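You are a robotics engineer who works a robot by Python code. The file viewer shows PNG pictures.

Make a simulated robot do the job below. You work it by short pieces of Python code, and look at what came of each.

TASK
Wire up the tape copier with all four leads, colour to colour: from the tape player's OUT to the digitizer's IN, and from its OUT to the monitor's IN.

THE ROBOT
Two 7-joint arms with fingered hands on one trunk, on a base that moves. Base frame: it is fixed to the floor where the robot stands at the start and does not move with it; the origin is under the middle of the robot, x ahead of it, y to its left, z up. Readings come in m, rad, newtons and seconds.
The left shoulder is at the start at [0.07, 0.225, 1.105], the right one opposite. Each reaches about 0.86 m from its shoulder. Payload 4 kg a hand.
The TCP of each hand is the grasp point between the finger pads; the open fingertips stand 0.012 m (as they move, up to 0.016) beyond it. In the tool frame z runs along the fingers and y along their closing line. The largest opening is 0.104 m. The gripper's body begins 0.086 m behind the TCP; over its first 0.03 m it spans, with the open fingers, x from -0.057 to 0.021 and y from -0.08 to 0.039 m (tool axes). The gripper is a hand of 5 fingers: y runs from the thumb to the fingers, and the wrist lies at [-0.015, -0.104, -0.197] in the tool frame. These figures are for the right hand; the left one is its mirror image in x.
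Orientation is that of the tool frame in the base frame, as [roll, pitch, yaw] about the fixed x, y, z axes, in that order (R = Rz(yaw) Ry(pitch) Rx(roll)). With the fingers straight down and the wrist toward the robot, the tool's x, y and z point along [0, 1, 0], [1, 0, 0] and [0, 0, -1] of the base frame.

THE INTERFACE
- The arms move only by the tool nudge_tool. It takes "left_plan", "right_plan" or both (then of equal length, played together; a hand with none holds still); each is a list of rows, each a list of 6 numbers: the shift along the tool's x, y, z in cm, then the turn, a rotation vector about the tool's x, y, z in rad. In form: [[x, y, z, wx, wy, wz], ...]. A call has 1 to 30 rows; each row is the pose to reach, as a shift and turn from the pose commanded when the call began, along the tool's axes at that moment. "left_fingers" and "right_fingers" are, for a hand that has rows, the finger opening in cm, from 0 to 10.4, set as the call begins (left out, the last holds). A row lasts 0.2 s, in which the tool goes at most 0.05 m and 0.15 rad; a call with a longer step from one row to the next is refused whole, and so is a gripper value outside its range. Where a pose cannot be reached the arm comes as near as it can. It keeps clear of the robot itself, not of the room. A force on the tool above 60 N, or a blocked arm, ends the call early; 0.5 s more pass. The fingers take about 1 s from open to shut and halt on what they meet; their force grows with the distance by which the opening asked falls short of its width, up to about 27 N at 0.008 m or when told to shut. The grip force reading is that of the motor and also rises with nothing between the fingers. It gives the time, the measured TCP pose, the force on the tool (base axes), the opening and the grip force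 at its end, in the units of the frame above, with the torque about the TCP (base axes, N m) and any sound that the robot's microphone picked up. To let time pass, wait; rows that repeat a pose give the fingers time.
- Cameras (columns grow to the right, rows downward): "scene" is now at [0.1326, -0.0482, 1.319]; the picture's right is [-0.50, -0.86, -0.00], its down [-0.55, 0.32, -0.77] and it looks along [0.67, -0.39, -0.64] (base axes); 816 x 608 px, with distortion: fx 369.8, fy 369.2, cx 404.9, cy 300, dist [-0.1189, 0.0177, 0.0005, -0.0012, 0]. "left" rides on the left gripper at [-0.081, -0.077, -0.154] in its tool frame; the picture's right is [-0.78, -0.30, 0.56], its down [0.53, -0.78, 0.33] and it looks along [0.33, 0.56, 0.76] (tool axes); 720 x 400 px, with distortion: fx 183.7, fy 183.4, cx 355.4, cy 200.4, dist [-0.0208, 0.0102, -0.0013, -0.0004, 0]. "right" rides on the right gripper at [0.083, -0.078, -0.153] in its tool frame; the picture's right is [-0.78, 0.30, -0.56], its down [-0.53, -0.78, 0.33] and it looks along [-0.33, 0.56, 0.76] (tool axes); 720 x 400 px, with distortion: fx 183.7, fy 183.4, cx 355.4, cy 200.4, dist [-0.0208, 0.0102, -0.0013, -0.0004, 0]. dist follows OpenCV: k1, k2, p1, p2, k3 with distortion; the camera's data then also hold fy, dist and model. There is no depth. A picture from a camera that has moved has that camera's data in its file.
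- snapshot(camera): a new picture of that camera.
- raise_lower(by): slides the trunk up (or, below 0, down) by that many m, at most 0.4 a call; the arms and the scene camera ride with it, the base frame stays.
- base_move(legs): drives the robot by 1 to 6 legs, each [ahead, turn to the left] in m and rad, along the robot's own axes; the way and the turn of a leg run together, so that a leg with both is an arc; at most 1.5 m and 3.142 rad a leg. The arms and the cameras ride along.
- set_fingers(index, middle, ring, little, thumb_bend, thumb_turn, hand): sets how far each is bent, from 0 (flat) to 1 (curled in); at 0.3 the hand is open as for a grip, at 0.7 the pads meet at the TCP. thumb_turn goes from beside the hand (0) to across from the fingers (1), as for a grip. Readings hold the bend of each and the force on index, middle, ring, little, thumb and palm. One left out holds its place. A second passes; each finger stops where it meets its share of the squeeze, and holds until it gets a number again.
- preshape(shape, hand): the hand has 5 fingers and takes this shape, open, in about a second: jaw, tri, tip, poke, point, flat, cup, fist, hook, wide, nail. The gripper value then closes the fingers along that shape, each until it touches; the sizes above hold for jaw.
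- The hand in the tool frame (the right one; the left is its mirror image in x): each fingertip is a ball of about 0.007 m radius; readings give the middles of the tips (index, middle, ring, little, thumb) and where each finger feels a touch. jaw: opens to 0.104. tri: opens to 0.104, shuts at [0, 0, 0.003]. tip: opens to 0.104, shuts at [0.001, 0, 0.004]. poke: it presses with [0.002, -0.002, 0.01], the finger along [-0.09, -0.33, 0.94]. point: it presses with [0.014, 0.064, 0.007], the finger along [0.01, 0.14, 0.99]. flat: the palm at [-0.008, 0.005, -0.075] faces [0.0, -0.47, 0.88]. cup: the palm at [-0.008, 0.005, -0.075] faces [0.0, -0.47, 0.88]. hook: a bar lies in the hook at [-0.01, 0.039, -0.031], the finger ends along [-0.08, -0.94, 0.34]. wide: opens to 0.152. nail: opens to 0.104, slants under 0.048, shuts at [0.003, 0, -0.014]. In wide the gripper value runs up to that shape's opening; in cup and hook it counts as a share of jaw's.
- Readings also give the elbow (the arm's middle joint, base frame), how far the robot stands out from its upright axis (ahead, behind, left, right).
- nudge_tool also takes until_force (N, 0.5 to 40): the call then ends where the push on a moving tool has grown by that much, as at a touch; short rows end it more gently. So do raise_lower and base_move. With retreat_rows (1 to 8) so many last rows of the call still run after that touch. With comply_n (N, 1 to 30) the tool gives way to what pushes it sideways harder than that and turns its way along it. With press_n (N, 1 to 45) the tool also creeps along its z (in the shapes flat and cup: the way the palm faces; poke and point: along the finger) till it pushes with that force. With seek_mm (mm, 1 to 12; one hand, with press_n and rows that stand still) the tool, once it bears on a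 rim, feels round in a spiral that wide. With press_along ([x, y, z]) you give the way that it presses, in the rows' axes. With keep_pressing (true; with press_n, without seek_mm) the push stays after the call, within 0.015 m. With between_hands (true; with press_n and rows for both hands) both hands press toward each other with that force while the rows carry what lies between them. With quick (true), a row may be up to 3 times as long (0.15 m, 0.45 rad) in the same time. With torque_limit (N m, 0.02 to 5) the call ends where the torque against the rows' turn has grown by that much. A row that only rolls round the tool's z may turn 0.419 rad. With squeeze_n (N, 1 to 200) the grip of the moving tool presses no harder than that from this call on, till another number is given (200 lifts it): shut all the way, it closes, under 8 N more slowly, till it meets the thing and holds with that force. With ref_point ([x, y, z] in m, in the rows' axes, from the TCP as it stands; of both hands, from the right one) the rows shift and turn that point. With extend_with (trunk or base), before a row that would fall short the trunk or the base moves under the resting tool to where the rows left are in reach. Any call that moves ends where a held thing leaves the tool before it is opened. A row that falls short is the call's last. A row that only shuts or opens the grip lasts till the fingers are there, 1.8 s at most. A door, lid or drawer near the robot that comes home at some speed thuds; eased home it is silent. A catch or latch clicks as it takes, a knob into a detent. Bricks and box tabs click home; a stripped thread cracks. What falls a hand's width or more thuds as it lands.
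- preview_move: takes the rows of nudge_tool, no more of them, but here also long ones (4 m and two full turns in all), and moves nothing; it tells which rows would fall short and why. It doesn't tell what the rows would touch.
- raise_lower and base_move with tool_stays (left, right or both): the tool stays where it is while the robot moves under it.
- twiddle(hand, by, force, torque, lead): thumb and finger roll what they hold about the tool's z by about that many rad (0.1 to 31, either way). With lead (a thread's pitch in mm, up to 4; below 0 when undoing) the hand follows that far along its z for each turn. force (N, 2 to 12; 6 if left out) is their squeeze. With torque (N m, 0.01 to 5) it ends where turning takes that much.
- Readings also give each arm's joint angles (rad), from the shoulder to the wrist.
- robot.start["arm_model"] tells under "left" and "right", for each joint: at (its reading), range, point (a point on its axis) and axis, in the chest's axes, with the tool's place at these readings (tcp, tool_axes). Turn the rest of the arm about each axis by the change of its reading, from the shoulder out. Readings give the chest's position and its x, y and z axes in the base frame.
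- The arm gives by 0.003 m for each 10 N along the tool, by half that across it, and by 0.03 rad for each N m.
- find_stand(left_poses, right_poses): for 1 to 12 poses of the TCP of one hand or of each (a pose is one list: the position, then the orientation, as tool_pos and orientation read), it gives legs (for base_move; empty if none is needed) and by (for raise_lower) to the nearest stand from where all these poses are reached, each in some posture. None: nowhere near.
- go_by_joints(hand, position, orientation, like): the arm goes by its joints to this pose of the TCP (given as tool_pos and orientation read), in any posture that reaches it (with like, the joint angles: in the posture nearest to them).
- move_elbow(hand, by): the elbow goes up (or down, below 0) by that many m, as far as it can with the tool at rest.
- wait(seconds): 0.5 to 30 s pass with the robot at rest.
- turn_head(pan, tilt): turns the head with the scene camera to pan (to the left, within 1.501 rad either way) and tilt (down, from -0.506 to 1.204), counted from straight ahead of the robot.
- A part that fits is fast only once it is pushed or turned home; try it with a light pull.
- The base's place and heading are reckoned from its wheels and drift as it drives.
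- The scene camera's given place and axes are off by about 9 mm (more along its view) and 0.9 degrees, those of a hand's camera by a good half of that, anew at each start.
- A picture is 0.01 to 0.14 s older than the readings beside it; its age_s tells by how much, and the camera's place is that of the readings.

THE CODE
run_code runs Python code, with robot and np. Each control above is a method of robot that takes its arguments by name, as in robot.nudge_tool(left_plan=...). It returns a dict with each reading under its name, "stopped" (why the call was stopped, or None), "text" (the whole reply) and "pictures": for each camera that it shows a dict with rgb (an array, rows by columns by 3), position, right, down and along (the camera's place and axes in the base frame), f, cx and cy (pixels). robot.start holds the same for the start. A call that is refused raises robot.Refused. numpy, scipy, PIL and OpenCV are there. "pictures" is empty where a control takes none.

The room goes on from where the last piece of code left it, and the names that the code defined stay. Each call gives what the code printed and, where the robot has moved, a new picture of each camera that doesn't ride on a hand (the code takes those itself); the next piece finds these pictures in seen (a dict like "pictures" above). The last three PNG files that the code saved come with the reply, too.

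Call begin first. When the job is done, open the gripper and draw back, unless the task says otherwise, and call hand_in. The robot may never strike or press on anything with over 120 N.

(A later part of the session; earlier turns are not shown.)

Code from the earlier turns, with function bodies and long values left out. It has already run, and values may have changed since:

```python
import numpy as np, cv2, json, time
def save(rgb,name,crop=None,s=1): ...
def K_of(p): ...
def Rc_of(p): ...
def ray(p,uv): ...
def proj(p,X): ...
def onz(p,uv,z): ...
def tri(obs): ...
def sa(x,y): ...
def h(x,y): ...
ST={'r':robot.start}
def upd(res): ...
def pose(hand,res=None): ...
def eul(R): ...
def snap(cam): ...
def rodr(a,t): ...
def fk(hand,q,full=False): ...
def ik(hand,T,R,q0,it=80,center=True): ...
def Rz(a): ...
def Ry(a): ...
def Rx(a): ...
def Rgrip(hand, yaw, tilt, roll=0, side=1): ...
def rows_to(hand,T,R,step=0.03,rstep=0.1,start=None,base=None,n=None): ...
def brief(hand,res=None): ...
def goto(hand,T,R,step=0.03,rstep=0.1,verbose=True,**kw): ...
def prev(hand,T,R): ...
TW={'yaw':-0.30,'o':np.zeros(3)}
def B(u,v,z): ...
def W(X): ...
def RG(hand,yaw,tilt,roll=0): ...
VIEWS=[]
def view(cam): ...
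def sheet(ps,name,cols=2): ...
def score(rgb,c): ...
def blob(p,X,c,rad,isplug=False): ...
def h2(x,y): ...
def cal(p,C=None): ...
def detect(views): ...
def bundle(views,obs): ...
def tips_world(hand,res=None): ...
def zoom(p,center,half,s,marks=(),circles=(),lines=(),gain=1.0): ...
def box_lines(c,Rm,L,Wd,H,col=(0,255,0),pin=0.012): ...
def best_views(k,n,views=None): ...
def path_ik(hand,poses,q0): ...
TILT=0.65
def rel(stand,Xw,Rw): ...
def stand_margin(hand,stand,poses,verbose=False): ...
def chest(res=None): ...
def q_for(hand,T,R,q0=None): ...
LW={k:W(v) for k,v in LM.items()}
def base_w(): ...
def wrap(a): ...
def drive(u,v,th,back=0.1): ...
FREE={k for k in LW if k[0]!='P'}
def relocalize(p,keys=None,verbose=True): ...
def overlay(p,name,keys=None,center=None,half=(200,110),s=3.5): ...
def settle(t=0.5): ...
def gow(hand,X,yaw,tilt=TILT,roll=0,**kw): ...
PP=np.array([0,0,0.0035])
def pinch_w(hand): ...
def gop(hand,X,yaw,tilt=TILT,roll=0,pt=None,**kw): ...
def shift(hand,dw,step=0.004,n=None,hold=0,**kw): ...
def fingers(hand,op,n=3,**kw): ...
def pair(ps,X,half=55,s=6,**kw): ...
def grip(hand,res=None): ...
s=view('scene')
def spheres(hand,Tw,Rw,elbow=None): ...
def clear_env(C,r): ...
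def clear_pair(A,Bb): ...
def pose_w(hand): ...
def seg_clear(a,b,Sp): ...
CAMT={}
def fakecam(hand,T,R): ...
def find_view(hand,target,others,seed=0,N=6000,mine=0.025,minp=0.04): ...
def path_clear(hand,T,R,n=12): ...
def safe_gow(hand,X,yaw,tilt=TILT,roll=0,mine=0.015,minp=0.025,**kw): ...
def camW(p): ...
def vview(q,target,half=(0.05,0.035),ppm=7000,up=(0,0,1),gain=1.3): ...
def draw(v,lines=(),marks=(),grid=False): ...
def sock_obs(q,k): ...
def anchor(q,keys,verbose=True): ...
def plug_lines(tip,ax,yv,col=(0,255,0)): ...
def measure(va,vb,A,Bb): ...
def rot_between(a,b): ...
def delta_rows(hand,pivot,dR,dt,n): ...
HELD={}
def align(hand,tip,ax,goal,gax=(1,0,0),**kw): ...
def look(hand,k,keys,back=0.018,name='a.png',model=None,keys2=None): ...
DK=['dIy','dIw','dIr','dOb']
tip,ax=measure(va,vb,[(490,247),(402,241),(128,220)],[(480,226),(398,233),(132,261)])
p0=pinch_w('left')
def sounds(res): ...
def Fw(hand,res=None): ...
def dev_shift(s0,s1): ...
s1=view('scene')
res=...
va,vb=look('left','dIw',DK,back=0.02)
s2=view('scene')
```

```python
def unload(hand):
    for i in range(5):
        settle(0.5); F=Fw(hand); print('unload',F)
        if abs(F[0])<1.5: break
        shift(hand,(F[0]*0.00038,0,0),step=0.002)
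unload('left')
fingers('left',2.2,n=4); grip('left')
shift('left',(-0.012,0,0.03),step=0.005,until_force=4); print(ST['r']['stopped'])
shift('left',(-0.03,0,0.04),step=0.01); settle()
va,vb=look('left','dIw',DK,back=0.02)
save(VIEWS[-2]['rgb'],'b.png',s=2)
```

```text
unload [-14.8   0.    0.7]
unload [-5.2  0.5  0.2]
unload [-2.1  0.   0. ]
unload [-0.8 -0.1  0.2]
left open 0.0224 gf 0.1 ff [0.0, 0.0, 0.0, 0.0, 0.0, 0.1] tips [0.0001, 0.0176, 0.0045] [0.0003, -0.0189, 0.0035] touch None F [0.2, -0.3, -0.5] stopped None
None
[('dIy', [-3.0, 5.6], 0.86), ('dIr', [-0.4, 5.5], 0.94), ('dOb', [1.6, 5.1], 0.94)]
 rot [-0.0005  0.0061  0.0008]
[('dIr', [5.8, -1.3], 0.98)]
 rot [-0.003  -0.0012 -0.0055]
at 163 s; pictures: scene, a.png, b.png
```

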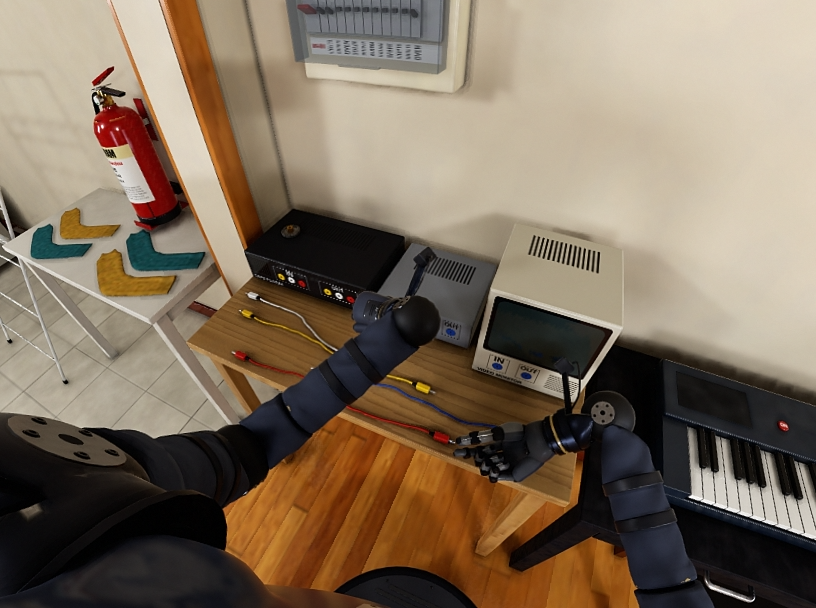

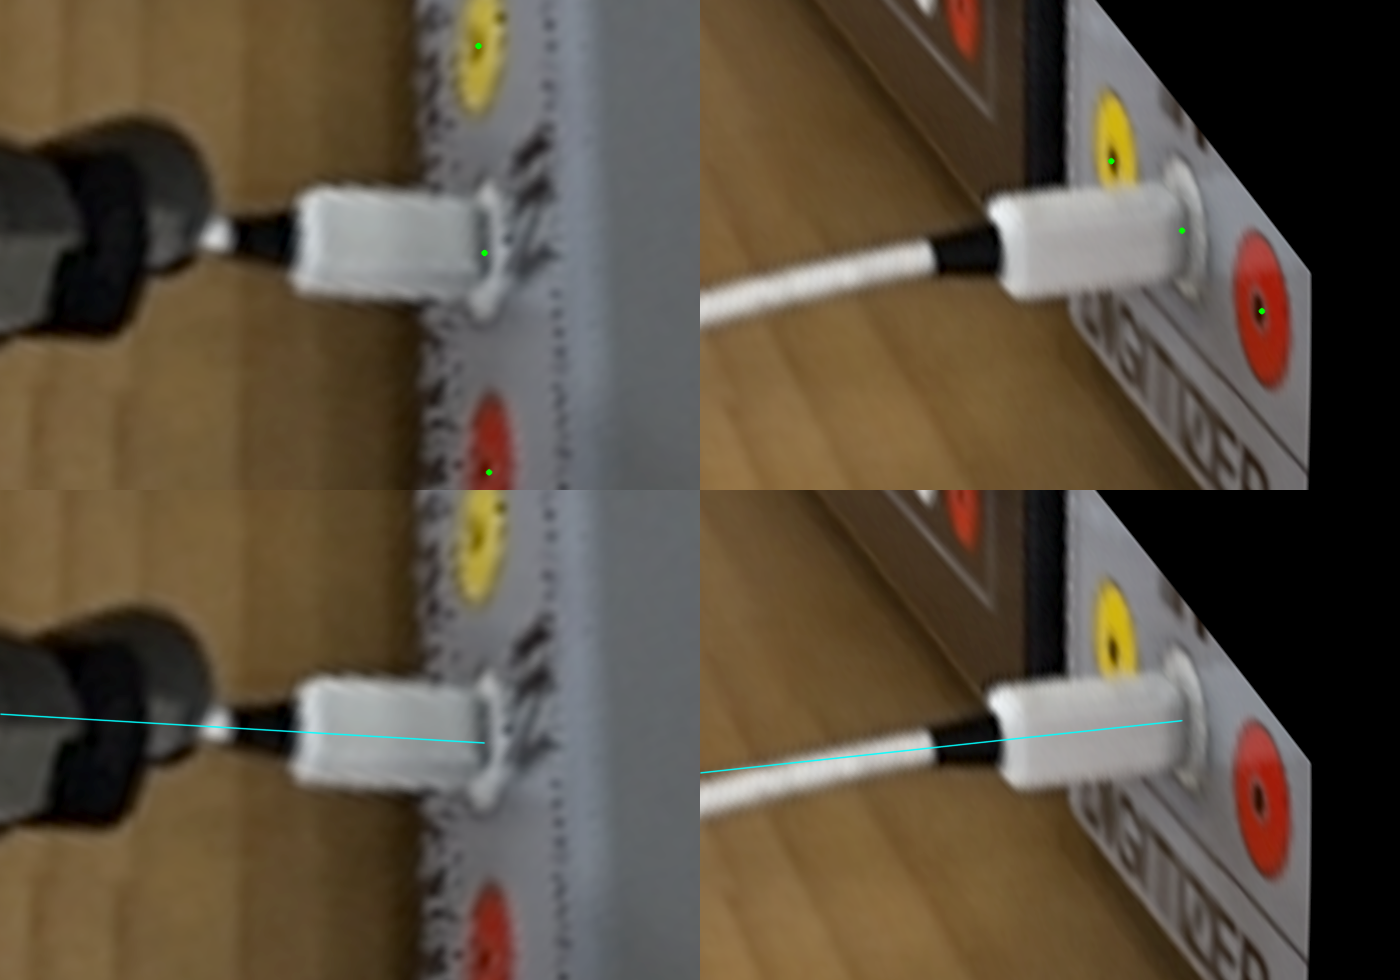

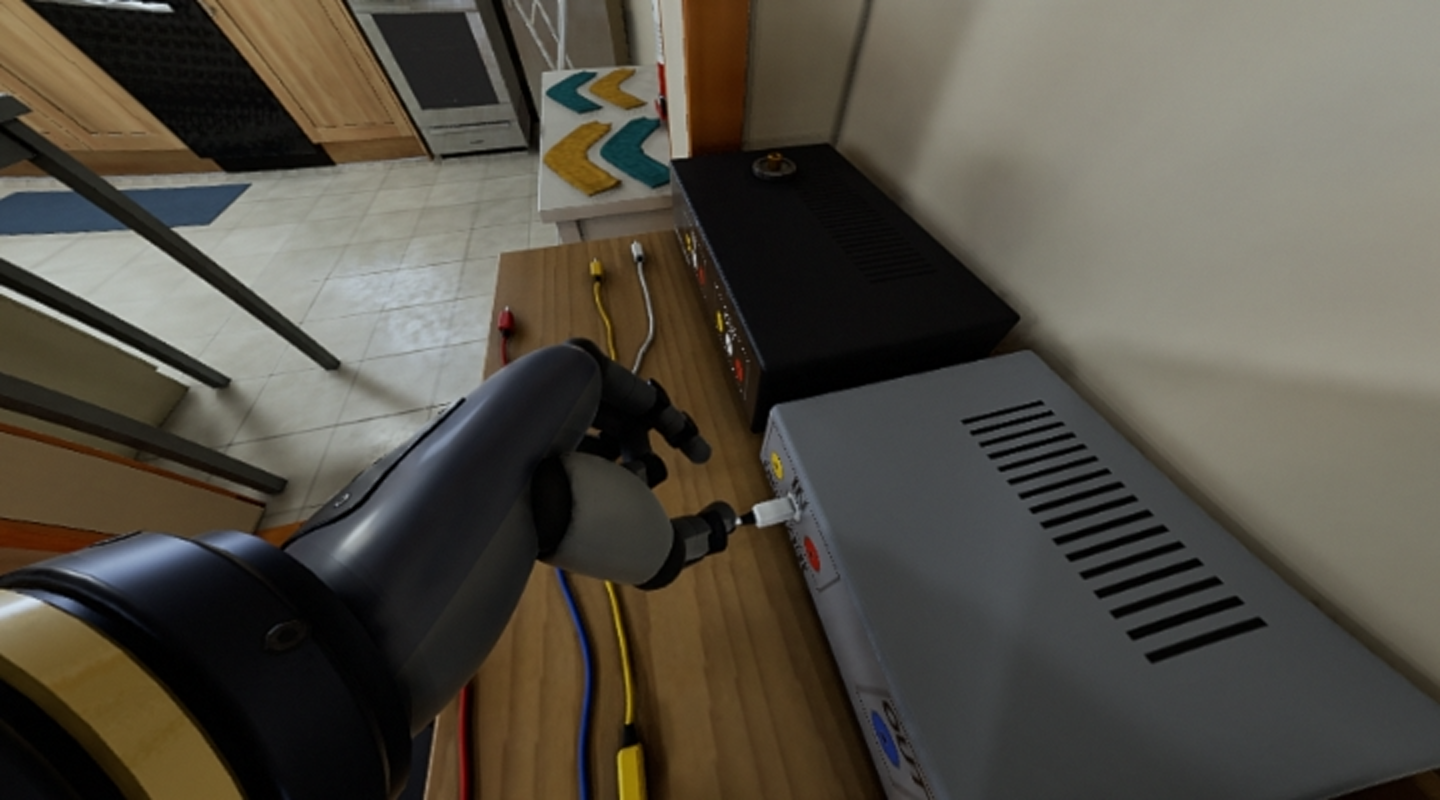

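```python
FREE.discard('dIw')
def topdown(q,z=0.785,ppm=1500,ur=(0.54,0.86),vr=(-0.65,0.27),grid=True):
    us=np.arange(ur[1],ur[0],-1/ppm); vs=np.arange(vr[1],vr[0],-1/ppm); vv,uu=np.meshgrid(vs,us)
    D=(np.stack([uu,vv,np.full_like(uu,z)],-1)-q['position'])@Rc_of(q); x=D[...,0]/D[...,2]; y=D[...,1]/D[...,2]
    k1,k2,p1,p2,k3=q['dist']; r2=x*x+y*y; rad=1+k1*r2+k2*r2**2
    mx=q['f']*(x*rad+2*p1*x*y+p2*(r2+2*x*x))+q['cx']; my=q['fy']*(y*rad+p1*(r2+2*y*y)+2*p2*x*y)+q['cy']; mx[D[...,2]<0.01]=-10
    im=cv2.remap(q['rgb'],mx.astype(np.float32),my.astype(np.float32),cv2.INTER_CUBIC)
    if grid:
        st=0.1 if ppm<3000 else 0.02
        for u in np.arange(np.ceil(ur[0]/st)*st,ur[1],st):
            y_=int((ur[1]-u)*ppm); cv2.putText(im,'%.2f'%u,(2,y_+4),0,0.45,(0,255,255),1)
            for v in np.arange(np.ceil(vr[0]/st)*st,vr[1],st): cv2.circle(im,(int((vr[1]-v)*ppm),y_),2,(0,255,255),-1)
        for v in np.arange(np.ceil(vr[0]/st)*st,vr[1],st): cv2.putText(im,'%.2f'%v,(int((vr[1]-v)*ppm)-18,12),0,0.45,(0,255,255),1)
    return im
safe_gow('left',(0.72,-0.12,0.98),-1.2,step=0.02); settle()
s=view('scene'); p=view('left')
save(np.vstack([topdown(camW(s)),topdown(camW(p))]),'a.png')
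```

```text
clear (np.float64(0.056), np.float64(0.139))
left err mm [-0.4  0.9  1.4] rad [-0.001 -0.005  0.   ] F [0.4, -0.4, 0.2] stopped None
at 166 s; pictures: scene, a.png
```

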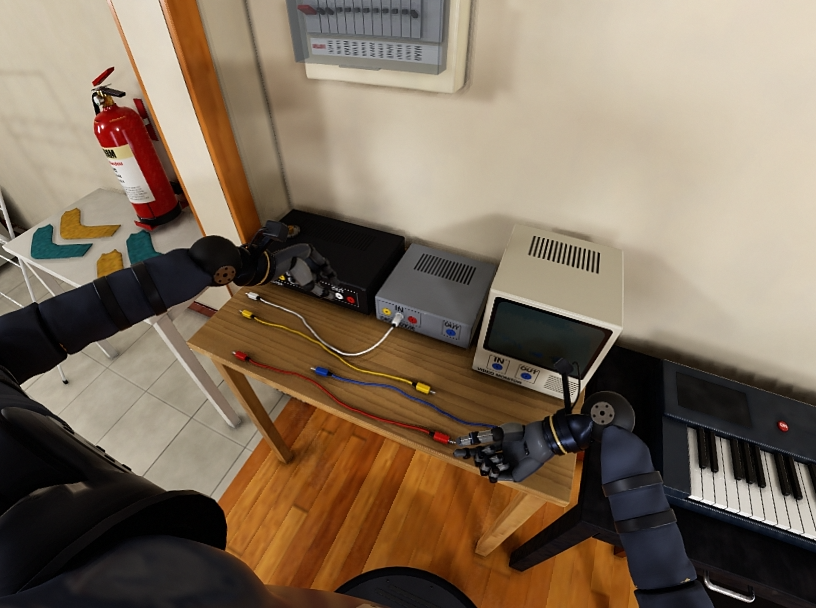

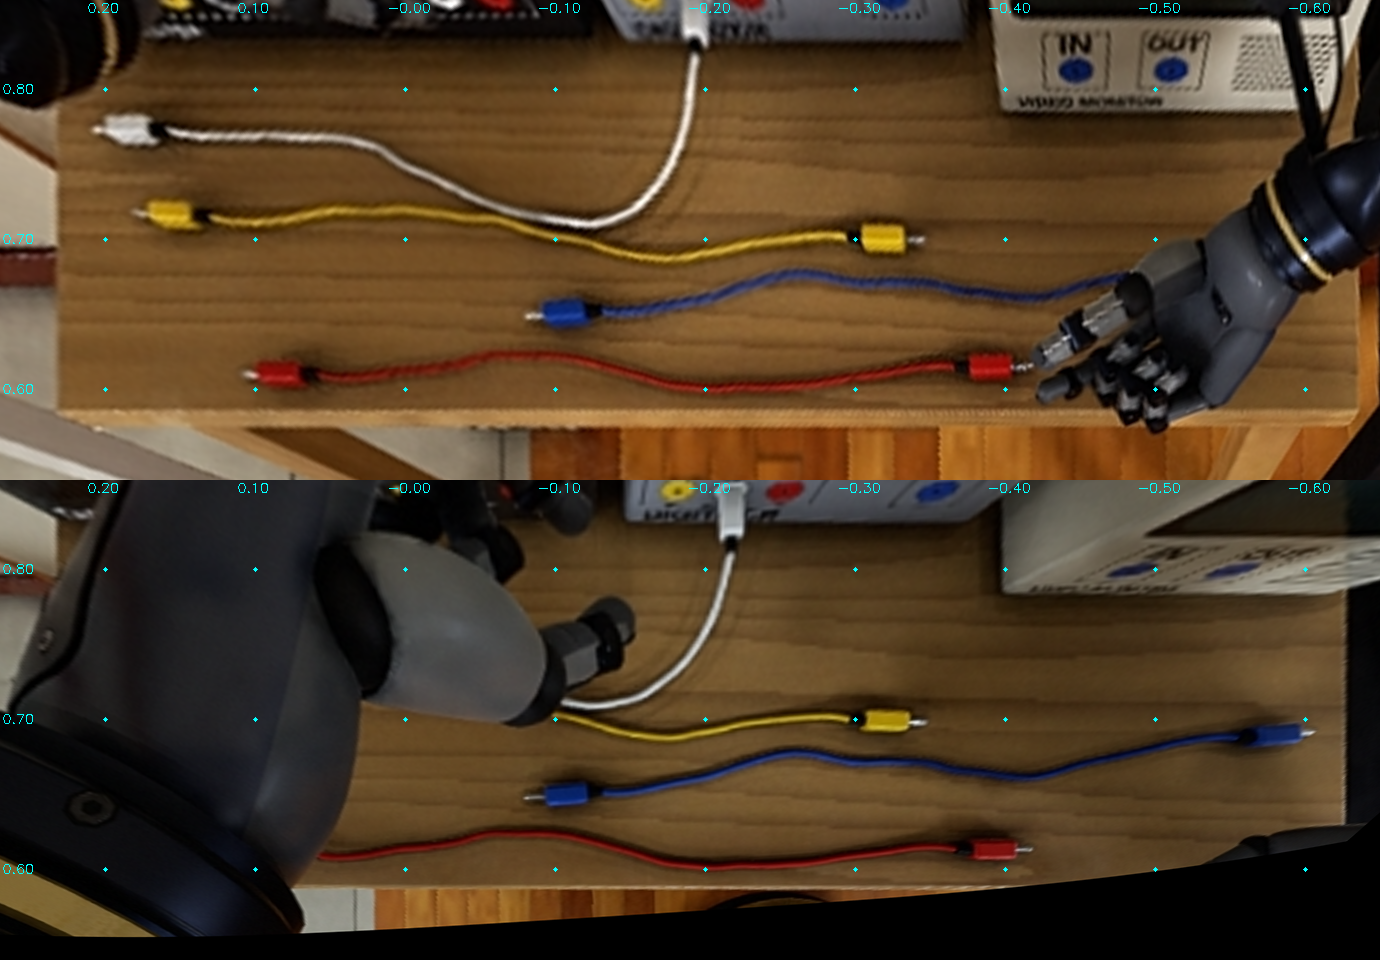

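```python
from scipy.optimize import minimize
_cs=np.array([[sx*a,sy*b,sz*c] for sx in(-1,1) for sy in(-1,1) for sz in(-1,1) for a,b,c in((.014,.0052,.0052),(.0127,.0065,.0052),(.0127,.0052,.0065),(.0135,.006,.006))])
def hull_mask(v,c,Rm):
    uv=proj(v,c+_cs@Rm.T); m=np.zeros(v['rgb'].shape[:2],np.uint8)
    cv2.fillConvexPoly(m,cv2.convexHull((uv*16).astype(np.int32)),255,cv2.LINE_AA,4); return m/255.
def cscore(rgb,c):
    f=rgb.astype(float)+3; R,G,Bl=f[...,0],f[...,1],f[...,2]
    if c=='r': return np.clip((R/G-1.9)*2,-1,1)*np.clip((R-25)/20,0,1)-(R<30)*0.7
    if c=='y': return np.clip((np.minimum(R,G)-Bl-62)/15,-1,1)
    if c=='b': return np.clip((Bl-R-18)/15,-1,1)
    if c=='w': return np.clip((Bl-85)/15,-1,1)
def fit_table(q,c,guess,yaw,z=0.7868):
    X=np.array([guess[0],guess[1],z]); v=vview(q,X,half=(0.045,0.035),ppm=6000,up=(1,0,0)); sc=cscore(v['raw'],c)
    f=lambda x:-(hull_mask(v,X+[x[0]*.001,x[1]*.001,0],Rz(yaw+x[2]*.05))*sc).sum()
    st=min(([a,b,0] for a in range(-12,13,4) for b in range(-12,13,4)),key=f)
    so=minimize(f,st,method='Nelder-Mead',options=dict(initial_simplex=np.array(st)+np.vstack([np.zeros(3),2*np.eye(3)]),xatol=0.05,fatol=0.5))
    C=X+[so.x[0]*.001,so.x[1]*.001,0]; y=yaw+so.x[2]*.05; a=Rz(y)[:,0]
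    print('plug',C,'yaw %.3f'%y,'fill %.2f'%(-so.fun/hull_mask(v,C,Rz(y)).sum()))
    return C,y,draw(v,plug_lines(C+a*.028,a,Rz(y)[:,1]))
def hover(hand,c,guess,yaw,z=0.86,roll=0,tilt=TILT,op=2.7):
    fingers(hand,op,n=2)
    R=Rgrip(hand,yaw,tilt,roll); X=np.array([guess[0],guess[1],z])
    safe_gow(hand,X-R@PP,yaw,tilt,roll,step=0.02,mine=0.008); settle()
    p=view(hand); C,y,im=fit_table(camW(p),c,guess,yaw)
    save(np.hstack([im,cv2.resize(p['rgb'],(756,420))]),'a.png'); return C,y
C,y=hover('left','y',LW['PRy'],-1.57)
```

```text
clear (np.float64(0.069), np.float64(0.129))
left err mm [-0.6  2.2 -0.9] rad [ 0.005 -0.001  0.004] F [-0.3, 0.1, -0.4] stopped None
code33:19: RuntimeWarning: invalid value encountered in scalar divide
  print('plug',C,'yaw %.3f'%y,'fill %.2f'%(-so.fun/hull_mask(v,C,Rz(y)).sum()))
plug [ 0.762  -0.3611  0.7868] yaw 1.730 fill nan
at 171 s; pictures: scene, a.png
```

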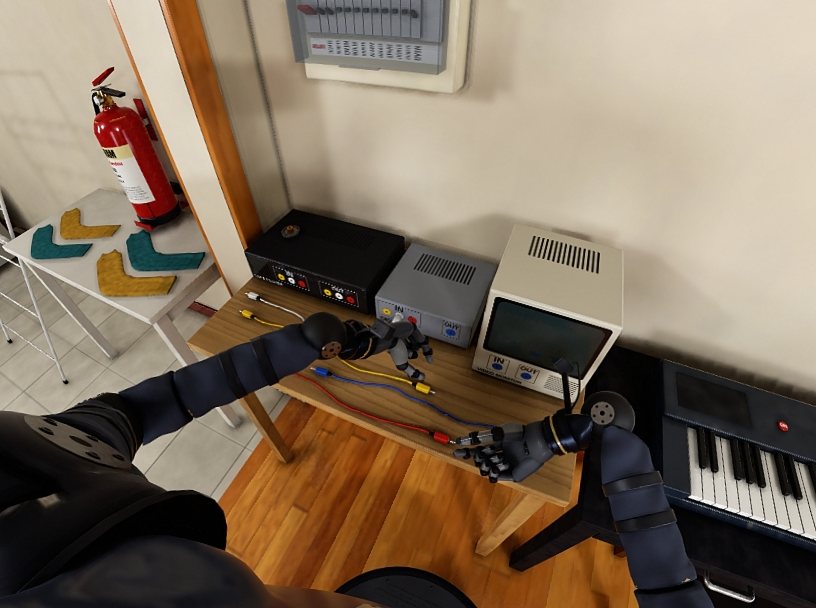

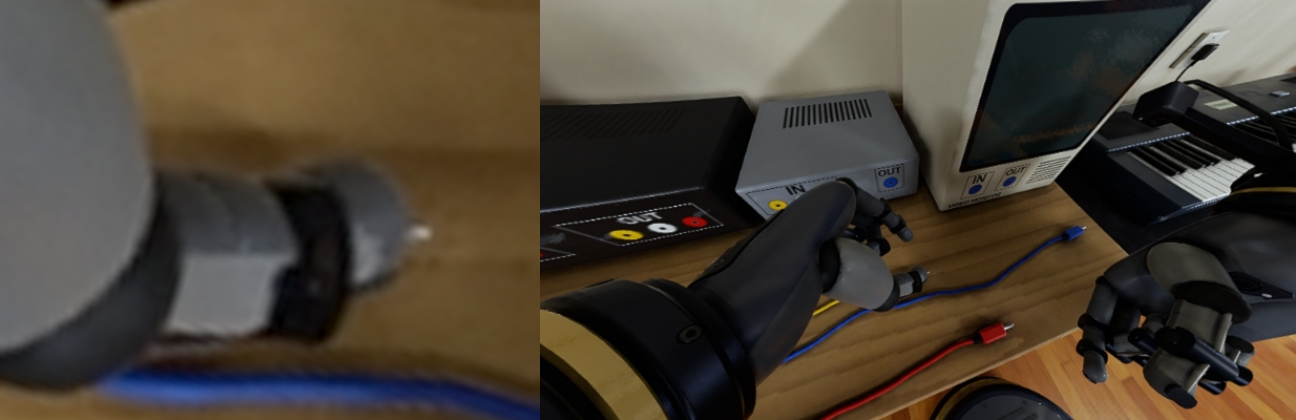

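```python
def hover(hand,c,guess,yaw,h=0.045,roll=0,tilt=TILT,op=2.8,back=0.012,mine=0.008):
    if abs(ST['r'][hand+'_opening']-op/100)>0.005: fingers(hand,op,n=2)
    R=Rgrip(hand,yaw,tilt,roll); d=R@(CAMT[hand][0]-PP); X=np.array([guess[0],guess[1],0.787])+d/d[2]*h-Rz(yaw)[:,0]*back
    safe_gow(hand,X-R@PP,yaw,tilt,roll,step=0.015,mine=mine); settle()
    p=view(hand); C,y,im=fit_table(camW(p),c,guess,yaw)
    save(np.hstack([im,cv2.resize(p['rgb'],(756,420))]),'a.png'); return C,y
C,y=hover('left','y',LW['PRy'],-1.57)
```

```text
clear (np.float64(0.041), np.float64(0.127))
left err mm [-0.8 -3.8  1.8] rad [ 0.004 -0.001  0.001] F [-0.1, -0.2, -0.1] stopped None
plug [ 0.6994 -0.3192  0.7868] yaw -1.556 fill 0.67
at 172 s; pictures: scene, a.png
```

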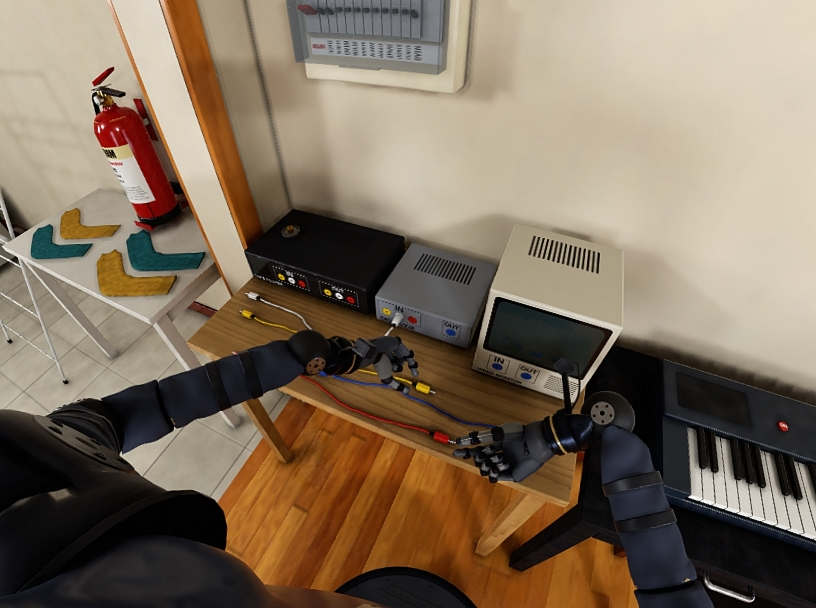

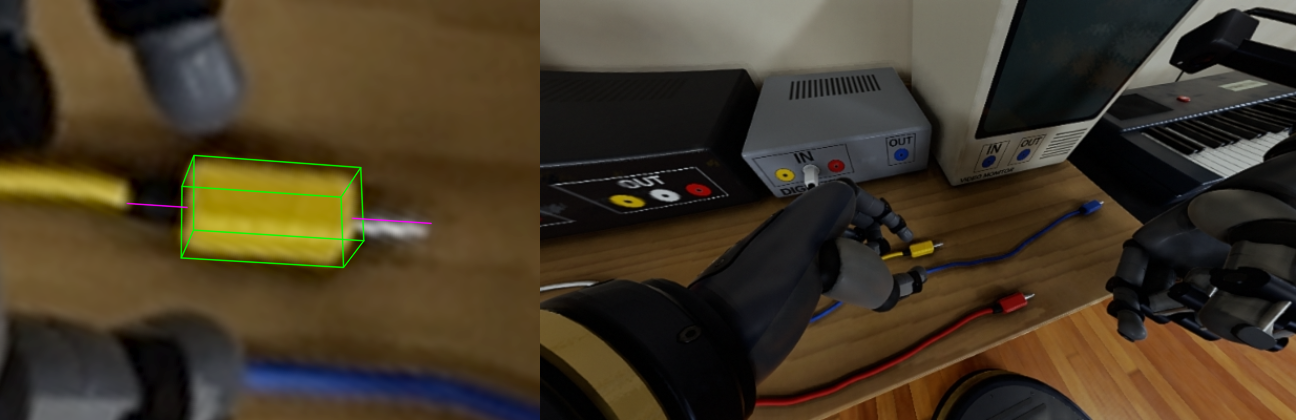

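```python
def pick(hand,c,C,y,roll=0,tilt=TILT,op=2.3,rear=0.003,sq=16):
    fingers(hand,op,n=3)
    a=Rz(y)[:,0]; R=Rgrip(hand,y,tilt,roll); G=C-a*rear-R[:,1]*(-0.001); G[2]=0.806
    gop(hand,G+[0,0,0.008],y,tilt,roll,step=0.008,until_force=4,verbose=False); settle()
    gop(hand,G,y,tilt,roll,step=0.004,until_force=3,verbose=False); settle()
    e=G-pinch_w(hand); print('pre err',(e*1000).round(1))
    res=shift(hand,(e[0],e[1],-0.004),step=0.002,until_force=3)
    if not res['stopped']: res=shift(hand,(0,0,-0.016),step=0.002,until_force=2.5)
    settle(); print('touch at',pinch_w(hand),ST['r'].get(hand+'_touch'),ST['r'][hand+'_finger forces'],Fw(hand))
    p=view(hand); v=vview(camW(p),C,half=(0.045,0.035),ppm=6000,up=(1,0,0)); ST['pre']=draw(v,plug_lines(C+a*.028,a,Rz(y)[:,1]))
    if pinch_w(hand)[2]>0.7935:
        print('too high'); save(ST['pre'],'a.png'); return False
    fingers(hand,0,n=5,squeeze_n=sq); settle(); grip(hand)
    p=view(hand); v=vview(camW(p),C,half=(0.045,0.035),ppm=6000,up=(1,0,0))
    t,R=pose_w(hand); HELD[hand]=(R.T@(C+a*.028-t),R.T@a)
    save(np.hstack([ST['pre'],draw(v)]),'a.png'); return True
pick('left','y',C,-1.59)
```

```text
pre err [-1.7 -0.4 -0.2]
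touch at [ 0.698  -0.3173  0.7885] None [0.0, 0.1, 0.1, 0.0, 0.0, 0.1] [ 0.3 -0.3  0.6]
left open 0.012 gf 8.0 ff [5.8, 0.0, 0.0, 0.0, 5.8, 0.0] tips [-0.0015, 0.01, 0.0044] [-0.0016, -0.0139, 0.0019] touch [[-0.001, 0.0054, 0.0029], None, None, None, [-0.0012, -0.0084, 0.002]] F [-0.6, 0.8, -0.7] stopped None
at 183 s; pictures: scene, a.png
```

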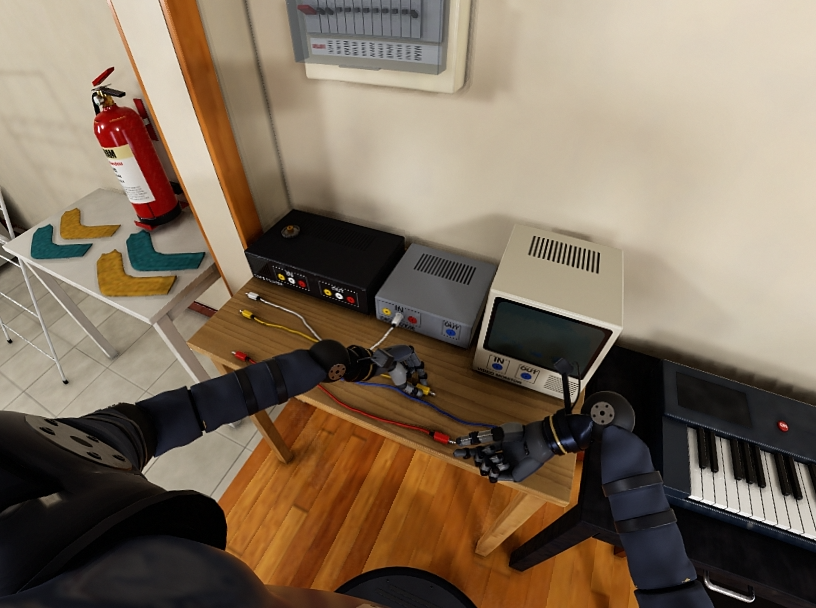

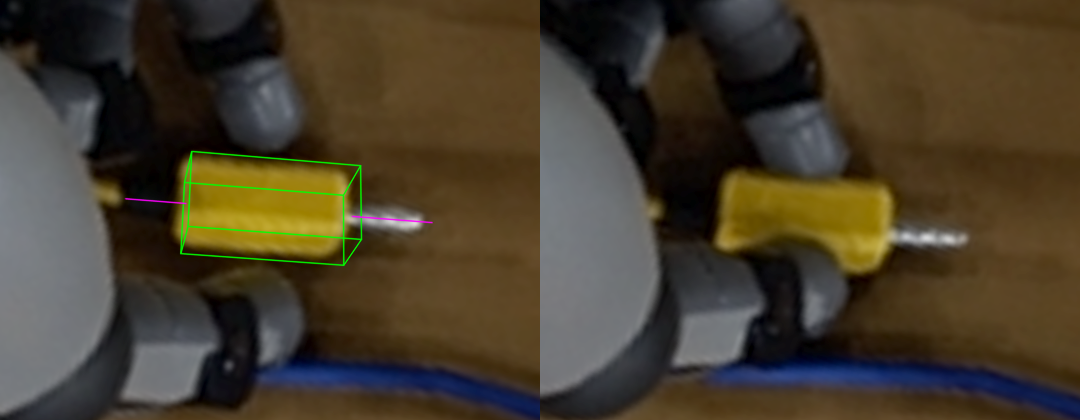

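```python
print(ST['r']['text'].split('\n')[-2:])
shift('left',(0,0,0.004),step=0.002); grip('left')
res=fingers('left',0,n=5,squeeze_n=18); grip('left'); print(res['text'].split('\n')[-2:])
p=view('left'); t,R=pose_w('left'); tip=t+R@HELD['left'][0]; a=R@HELD['left'][1]
v=vview(camW(p),tip-a*0.028,half=(0.045,0.035),ppm=6000,up=(1,0,0)); save(np.hstack([draw(v),draw(v,plug_lines(tip,a,R[:,1]))]),'a.png')
```

```text
['chest axes: [[0.9699, -0.2434, -0.0001], [0.2434, 0.9699, -0.0001], [0.0002, 0.0001, 1.0]]', 'head pan, tilt: [0.398, 0.801]']
left open 0.012 gf 6.9 ff [5.7, 0.1, 0.0, 0.0, 5.8, 0.0] tips [-0.0015, 0.01, 0.0044] [-0.0016, -0.0139, 0.0019] touch [[-0.0009, 0.0052, 0.003], None, None, None, [-0.0011, -0.0078, 0.0022]] F [-0.7, -0.3, -0.1] stopped None
left open 0.0125 gf 8.2 ff [6.1, 0.1, 0.0, 0.1, 6.1, 0.1] tips [-0.0022, 0.0102, 0.0051] [-0.0013, -0.013, 0.0026] touch [[-0.0013, 0.0053, 0.0038], None, None, None, [-0.0016, -0.0082, 0.0017]] F [-0.4, 1.1, -1.0] stopped None
['chest axes: [[0.9699, -0.2434, -0.0001], [0.2434, 0.9699, -0.0001], [0.0002, 0.0001, 1.0]]', 'head pan, tilt: [0.398, 0.801]']
at 185 s; pictures: scene, a.png
```

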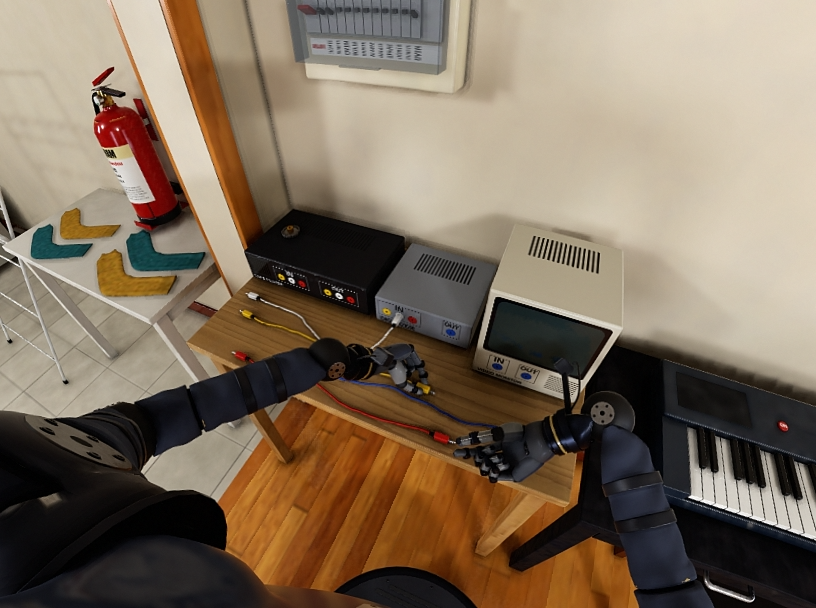

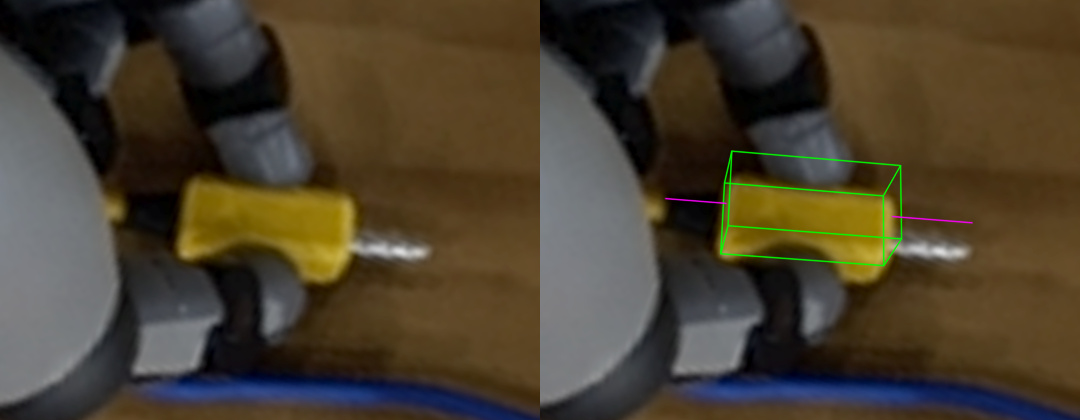

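```python
shift('left',(0,0,-0.0035),step=0.002,hold=1)
fingers('left',2.2,n=4); grip('left')
shift('left',(0,0.001,0.0005),hold=1); print(pinch_w('left'))
res=fingers('left',0,n=6,squeeze_n=14); grip('left'); settle(); grip('left')
p=view('left'); t,R=pose_w('left'); tip=t+R@HELD['left'][0]; a=R@HELD['left'][1]
v=vview(camW(p),tip-a*0.028,half=(0.045,0.035),ppm=6000,up=(1,0,0)); save(np.hstack([draw(v),draw(v,plug_lines(tip,a,R[:,1]))]),'a.png')
```

```text
left open 0.0195 gf 0.0 ff [0.1, 0.0, 0.0, 0.0, 0.0, 0.0] tips [-0.0001, 0.0175, 0.0039] [-0.0006, -0.0192, 0.0036] touch None F [-0.8, -0.2, 0.9] stopped None
[ 0.6991 -0.3154  0.7923]
left open 0.0067 gf 14.2 ff [13.3, 0.0, 0.0, 0.0, 13.4, 0.1] tips [-0.0078, 0.0109, 0.0044] [-0.0034, -0.0119, 0.0026] touch [[-0.0064, 0.0056, 0.0033], None, None, None, [-0.0036, -0.0075, 0.0032]] F [0.0, -0.6, 0.5] stopped None
left open 0.0065 gf 14.3 ff [14.2, 0.1, 0.1, 0.0, 14.0, 0.0] tips [-0.0035, 0.0108, 0.0038] [-0.0044, -0.0127, 0.0032] touch [[-0.0034, 0.006, 0.0042], None, None, None, [-0.005, -0.0077, 0.0027]] F [-0.2, 0.5, -0.5] stopped None
at 191 s; pictures: scene, a.png
```

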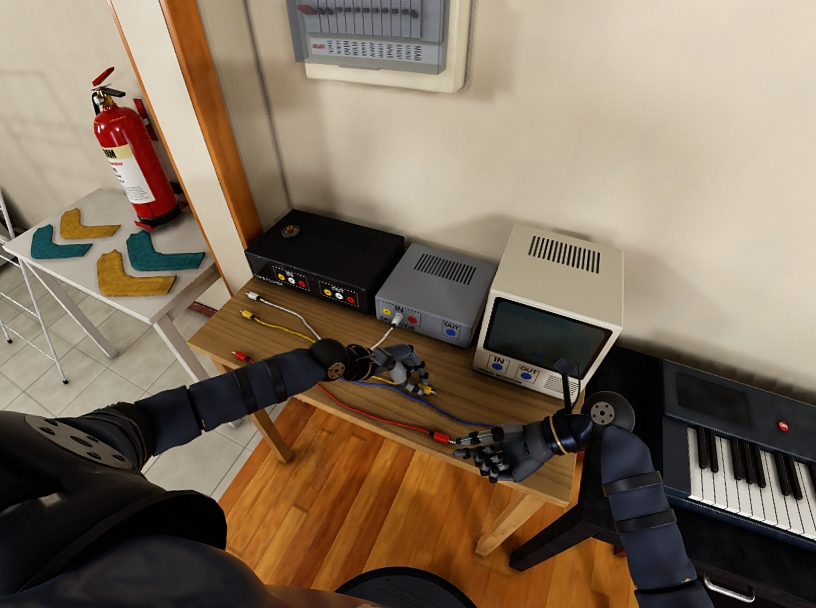

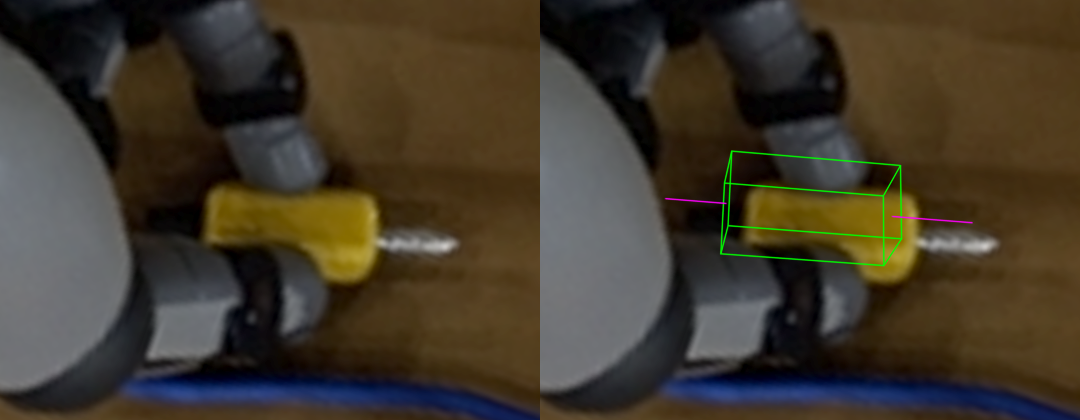

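```python
fingers('left',2.6,n=4); grip('left'); settle()
p=view('left'); C,y,im=fit_table(camW(p),'y',C,-1.59)
G=C-Rz(y)[:,0]*0.003; e=G-pinch_w('left'); print(e*1000)
shift('left',(e[0],e[1],0),hold=1)
res=shift('left',(0,0,-0.006),step=0.001,until_force=2.5); settle(); print(res['stopped'],pinch_w('left'),ST['r'].get('left_touch'),ST['r']['left_finger forces'])
res=fingers('left',0,n=6,squeeze_n=14); grip('left'); settle(); grip('left')
p=view('left'); t,R=pose_w('left'); a=Rz(y)[:,0]; HELD['left']=(R.T@(C+a*.028-t),R.T@a); tip=C+a*.028
v=vview(camW(p),C,half=(0.045,0.035),ppm=6000,up=(1,0,0)); save(np.hstack([im,draw(v,plug_lines(tip,a,R[:,1]))]),'a.png')
```

```text
left open 0.0274 gf 0.0 ff [0.1, 0.0, 0.0, 0.1, 0.0, 0.0] tips [0.0001, 0.0205, 0.0041] [-0.0007, -0.0207, 0.0034] touch None F [0.6, 0.4, -0.3] stopped None
plug [ 0.6966 -0.3227  0.7868] yaw -1.296 fill 0.57
[-3.3175 -4.427  -5.4137]
stopped in row 4 (left hand): the force on the tool changed by as much as was asked; the commanded pose now lies on the row's line, as far along as the tool got [ 0.6957 -0.3193  0.7909] None [0.0, 0.0, 0.0, 0.1, 0.0, 0.0]
left open 0.012 gf 14.0 ff [12.6, 0.1, 0.0, 0.0, 12.6, 0.1] tips [-0.0011, 0.0118, 0.0034] [0.0, -0.0095, 0.0027] touch [[-0.0014, 0.0081, 0.0031], None, None, None, [-0.0006, -0.005, 0.0021]] F [-0.3, -0.4, 0.1] stopped None
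left open 0.012 gf 14.2 ff [12.7, 0.0, 0.1, 0.1, 12.5, 0.0] tips [-0.0011, 0.0118, 0.0034] [0.0, -0.0095, 0.0027] touch [[-0.0012, 0.0085, 0.003], None, None, None, [-0.0001, -0.0052, 0.0022]] F [-0.4, -0.2, 0.2] stopped None
at 200 s; pictures: scene, a.png
```

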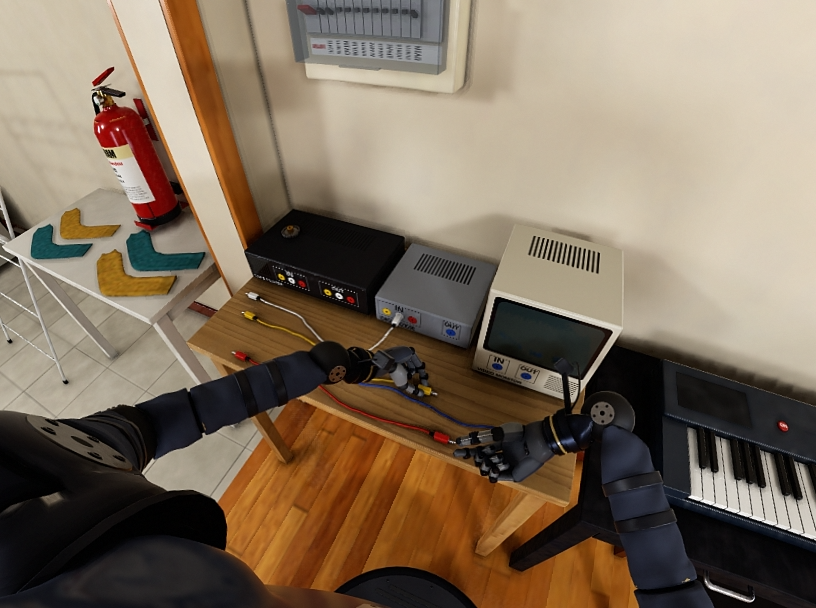

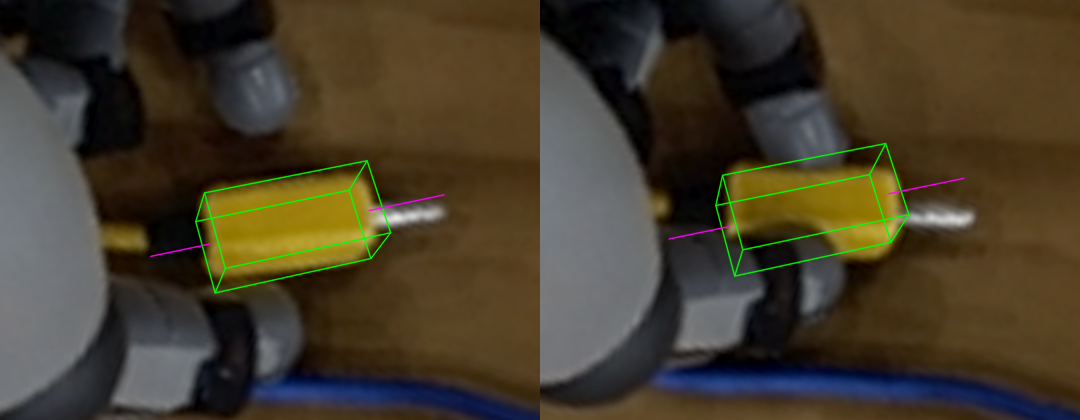

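```python
shift('left',(0,0.01,0.05),step=0.008); grip('left')
gop('left',(0.735,-0.24,0.86),-0.8,step=0.01,rstep=0.08); grip('left')
gop('left',(0.77,-0.177,0.85),0,roll=-0.3,step=0.01,rstep=0.08); grip('left')
gop('left',(0.782,-0.177,0.827),0,roll=-0.3,step=0.005,until_force=4); settle(); grip('left'); brief('left')
va,vb=look('left','dIy',['dIy','dIr','dOb','tOr'],back=0.033,keys2=['dIy','dIr'])
```

```text
left open 0.0121 gf 14.1 ff [12.5, 0.0, 0.0, 0.1, 12.5, 0.1] tips [-0.0011, 0.0118, 0.0034] [-0.0008, -0.0101, 0.002] touch [[-0.0006, 0.0083, 0.0028], None, None, None, [-0.0003, -0.0052, 0.0016]] F [-0.1, 0.2, 0.2] stopped None
left err mm [ 2.2  0.7 -1.9] rad [ 0.004  0.001 -0.002] F [0.1, 0.1, 0.4] stopped None
left open 0.0121 gf 14.2 ff [12.3, 0.0, 0.1, 0.0, 12.5, 0.0] tips [-0.0011, 0.0118, 0.0034] [-0.0008, -0.0101, 0.002] touch [[-0.0005, 0.0083, 0.0032], None, None, None, [-0.0013, -0.0052, 0.0014]] F [0.1, 0.1, 0.4] stopped None
left err mm [-0.2 -1.2  1.8] rad [-0.006 -0.003  0.002] F [-0.5, 0.4, 0.2] stopped None
left open 0.0121 gf 13.6 ff [12.5, 0.1, 0.0, 0.0, 12.5, 0.0] tips [-0.0011, 0.0118, 0.0034] [-0.0008, -0.0101, 0.002] touch [[-0.001, 0.0076, 0.0029], None, None, None, [-0.0005, -0.0054, 0.0019]] F [-0.5, 0.4, 0.2] stopped None
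left err mm [-0.8  0.3 -0.3] rad [ 0.003 -0.004 -0.004] F [-0.5, -0.3, -0.1] stopped None
left open 0.0121 gf 14.2 ff [12.5, 0.0, 0.1, 0.1, 12.4, 0.0] tips [-0.0011, 0.0118, 0.0034] [-0.0008, -0.0101, 0.002] touch [[-0.0011, 0.0078, 0.003], None, None, None, [0.0002, -0.0049, 0.0023]] F [0.0, 0.5, -0.4] stopped None
left pos [0.7249, -0.3752, 0.8303] F [0.0, 0.5, -0.4] open 0.0121 ff [12.5, 0.0, 0.1, 0.1, 12.4, 0.0] q [0.199, 0.216, -0.169, 1.667, -0.244, -1.377, 2.053] elb [0.3089, -0.274, 0.9424] stopped None
[('dIy', [0.8, 6.6], 0.94), ('dIr', [3.5, 6.4], 0.96), ('tOr', [-2.9, 6.8], 0.88)]
 rot [-0.0064  0.0117 -0.0016]
[('dIr', [5.7, -1.3], 0.98)]
 rot [-0.0028 -0.0013 -0.0054]
at 208 s; pictures: scene, a.png
```

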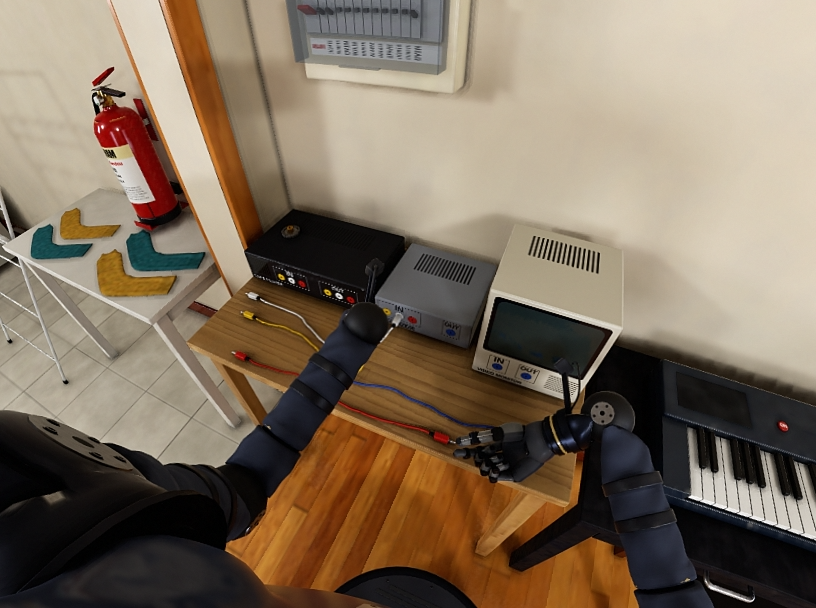

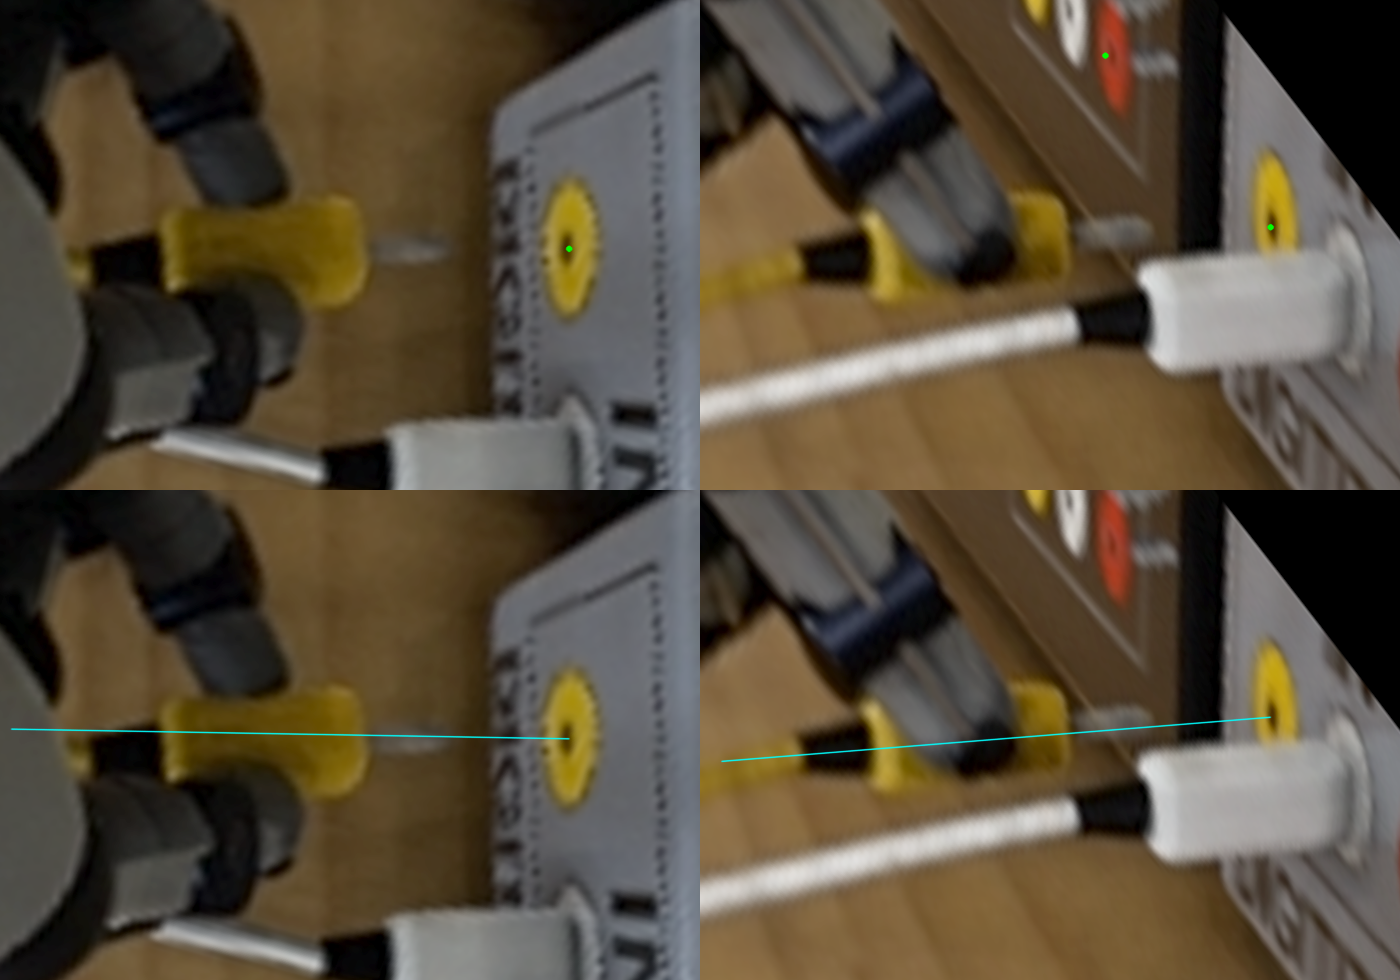

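```python
tip,ax=measure(va,vb,[(452,246),(368,251),(92,266)],[(452,230),(372,235),(103,265)])
print(tip-LW['dIy'])
align('left',tip,ax,LW['dIy']-[0.005,0,0],until_force=4); grip('left')
va,vb=look('left','dIy',['dIy','dIr'],back=0.025,keys2=['dIy','dIr'])
```

```text
[ 0.814  -0.1754  0.8245] [array([0.9, 0.2]), array([-0.9,  0.2])]
[ 0.8016 -0.1764  0.825 ] [array([2.3, 0.4]), array([-2.3,  0.5])]
[ 0.7629 -0.1791  0.8247] [array([0.2, 0. ]), array([-0.2,  0. ])]
len 0.05121889770463729
yaw 0.071 pitch -0.006
[-0.018  -0.0001  0.001 ]
left open 0.0125 gf 13.8 ff [12.2, 0.1, 0.0, 0.0, 12.3, 0.0] tips [-0.0011, 0.0118, 0.0034] [0.0, -0.0106, 0.0023] touch [[-0.0011, 0.0081, 0.0033], None, None, None, [-0.0006, -0.0053, 0.0026]] F [0.0, -0.1, 0.4] stopped None
[('dIy', [-0.8, 6.2], 0.95), ('dIr', [1.7, 5.7], 0.96)]
 rot [-0.0006  0.0098  0.0016]
[('dIr', [6.0, -1.4], 0.98)]
 rot [-0.0029 -0.0013 -0.0057]
at 210 s; pictures: scene, a.png
```

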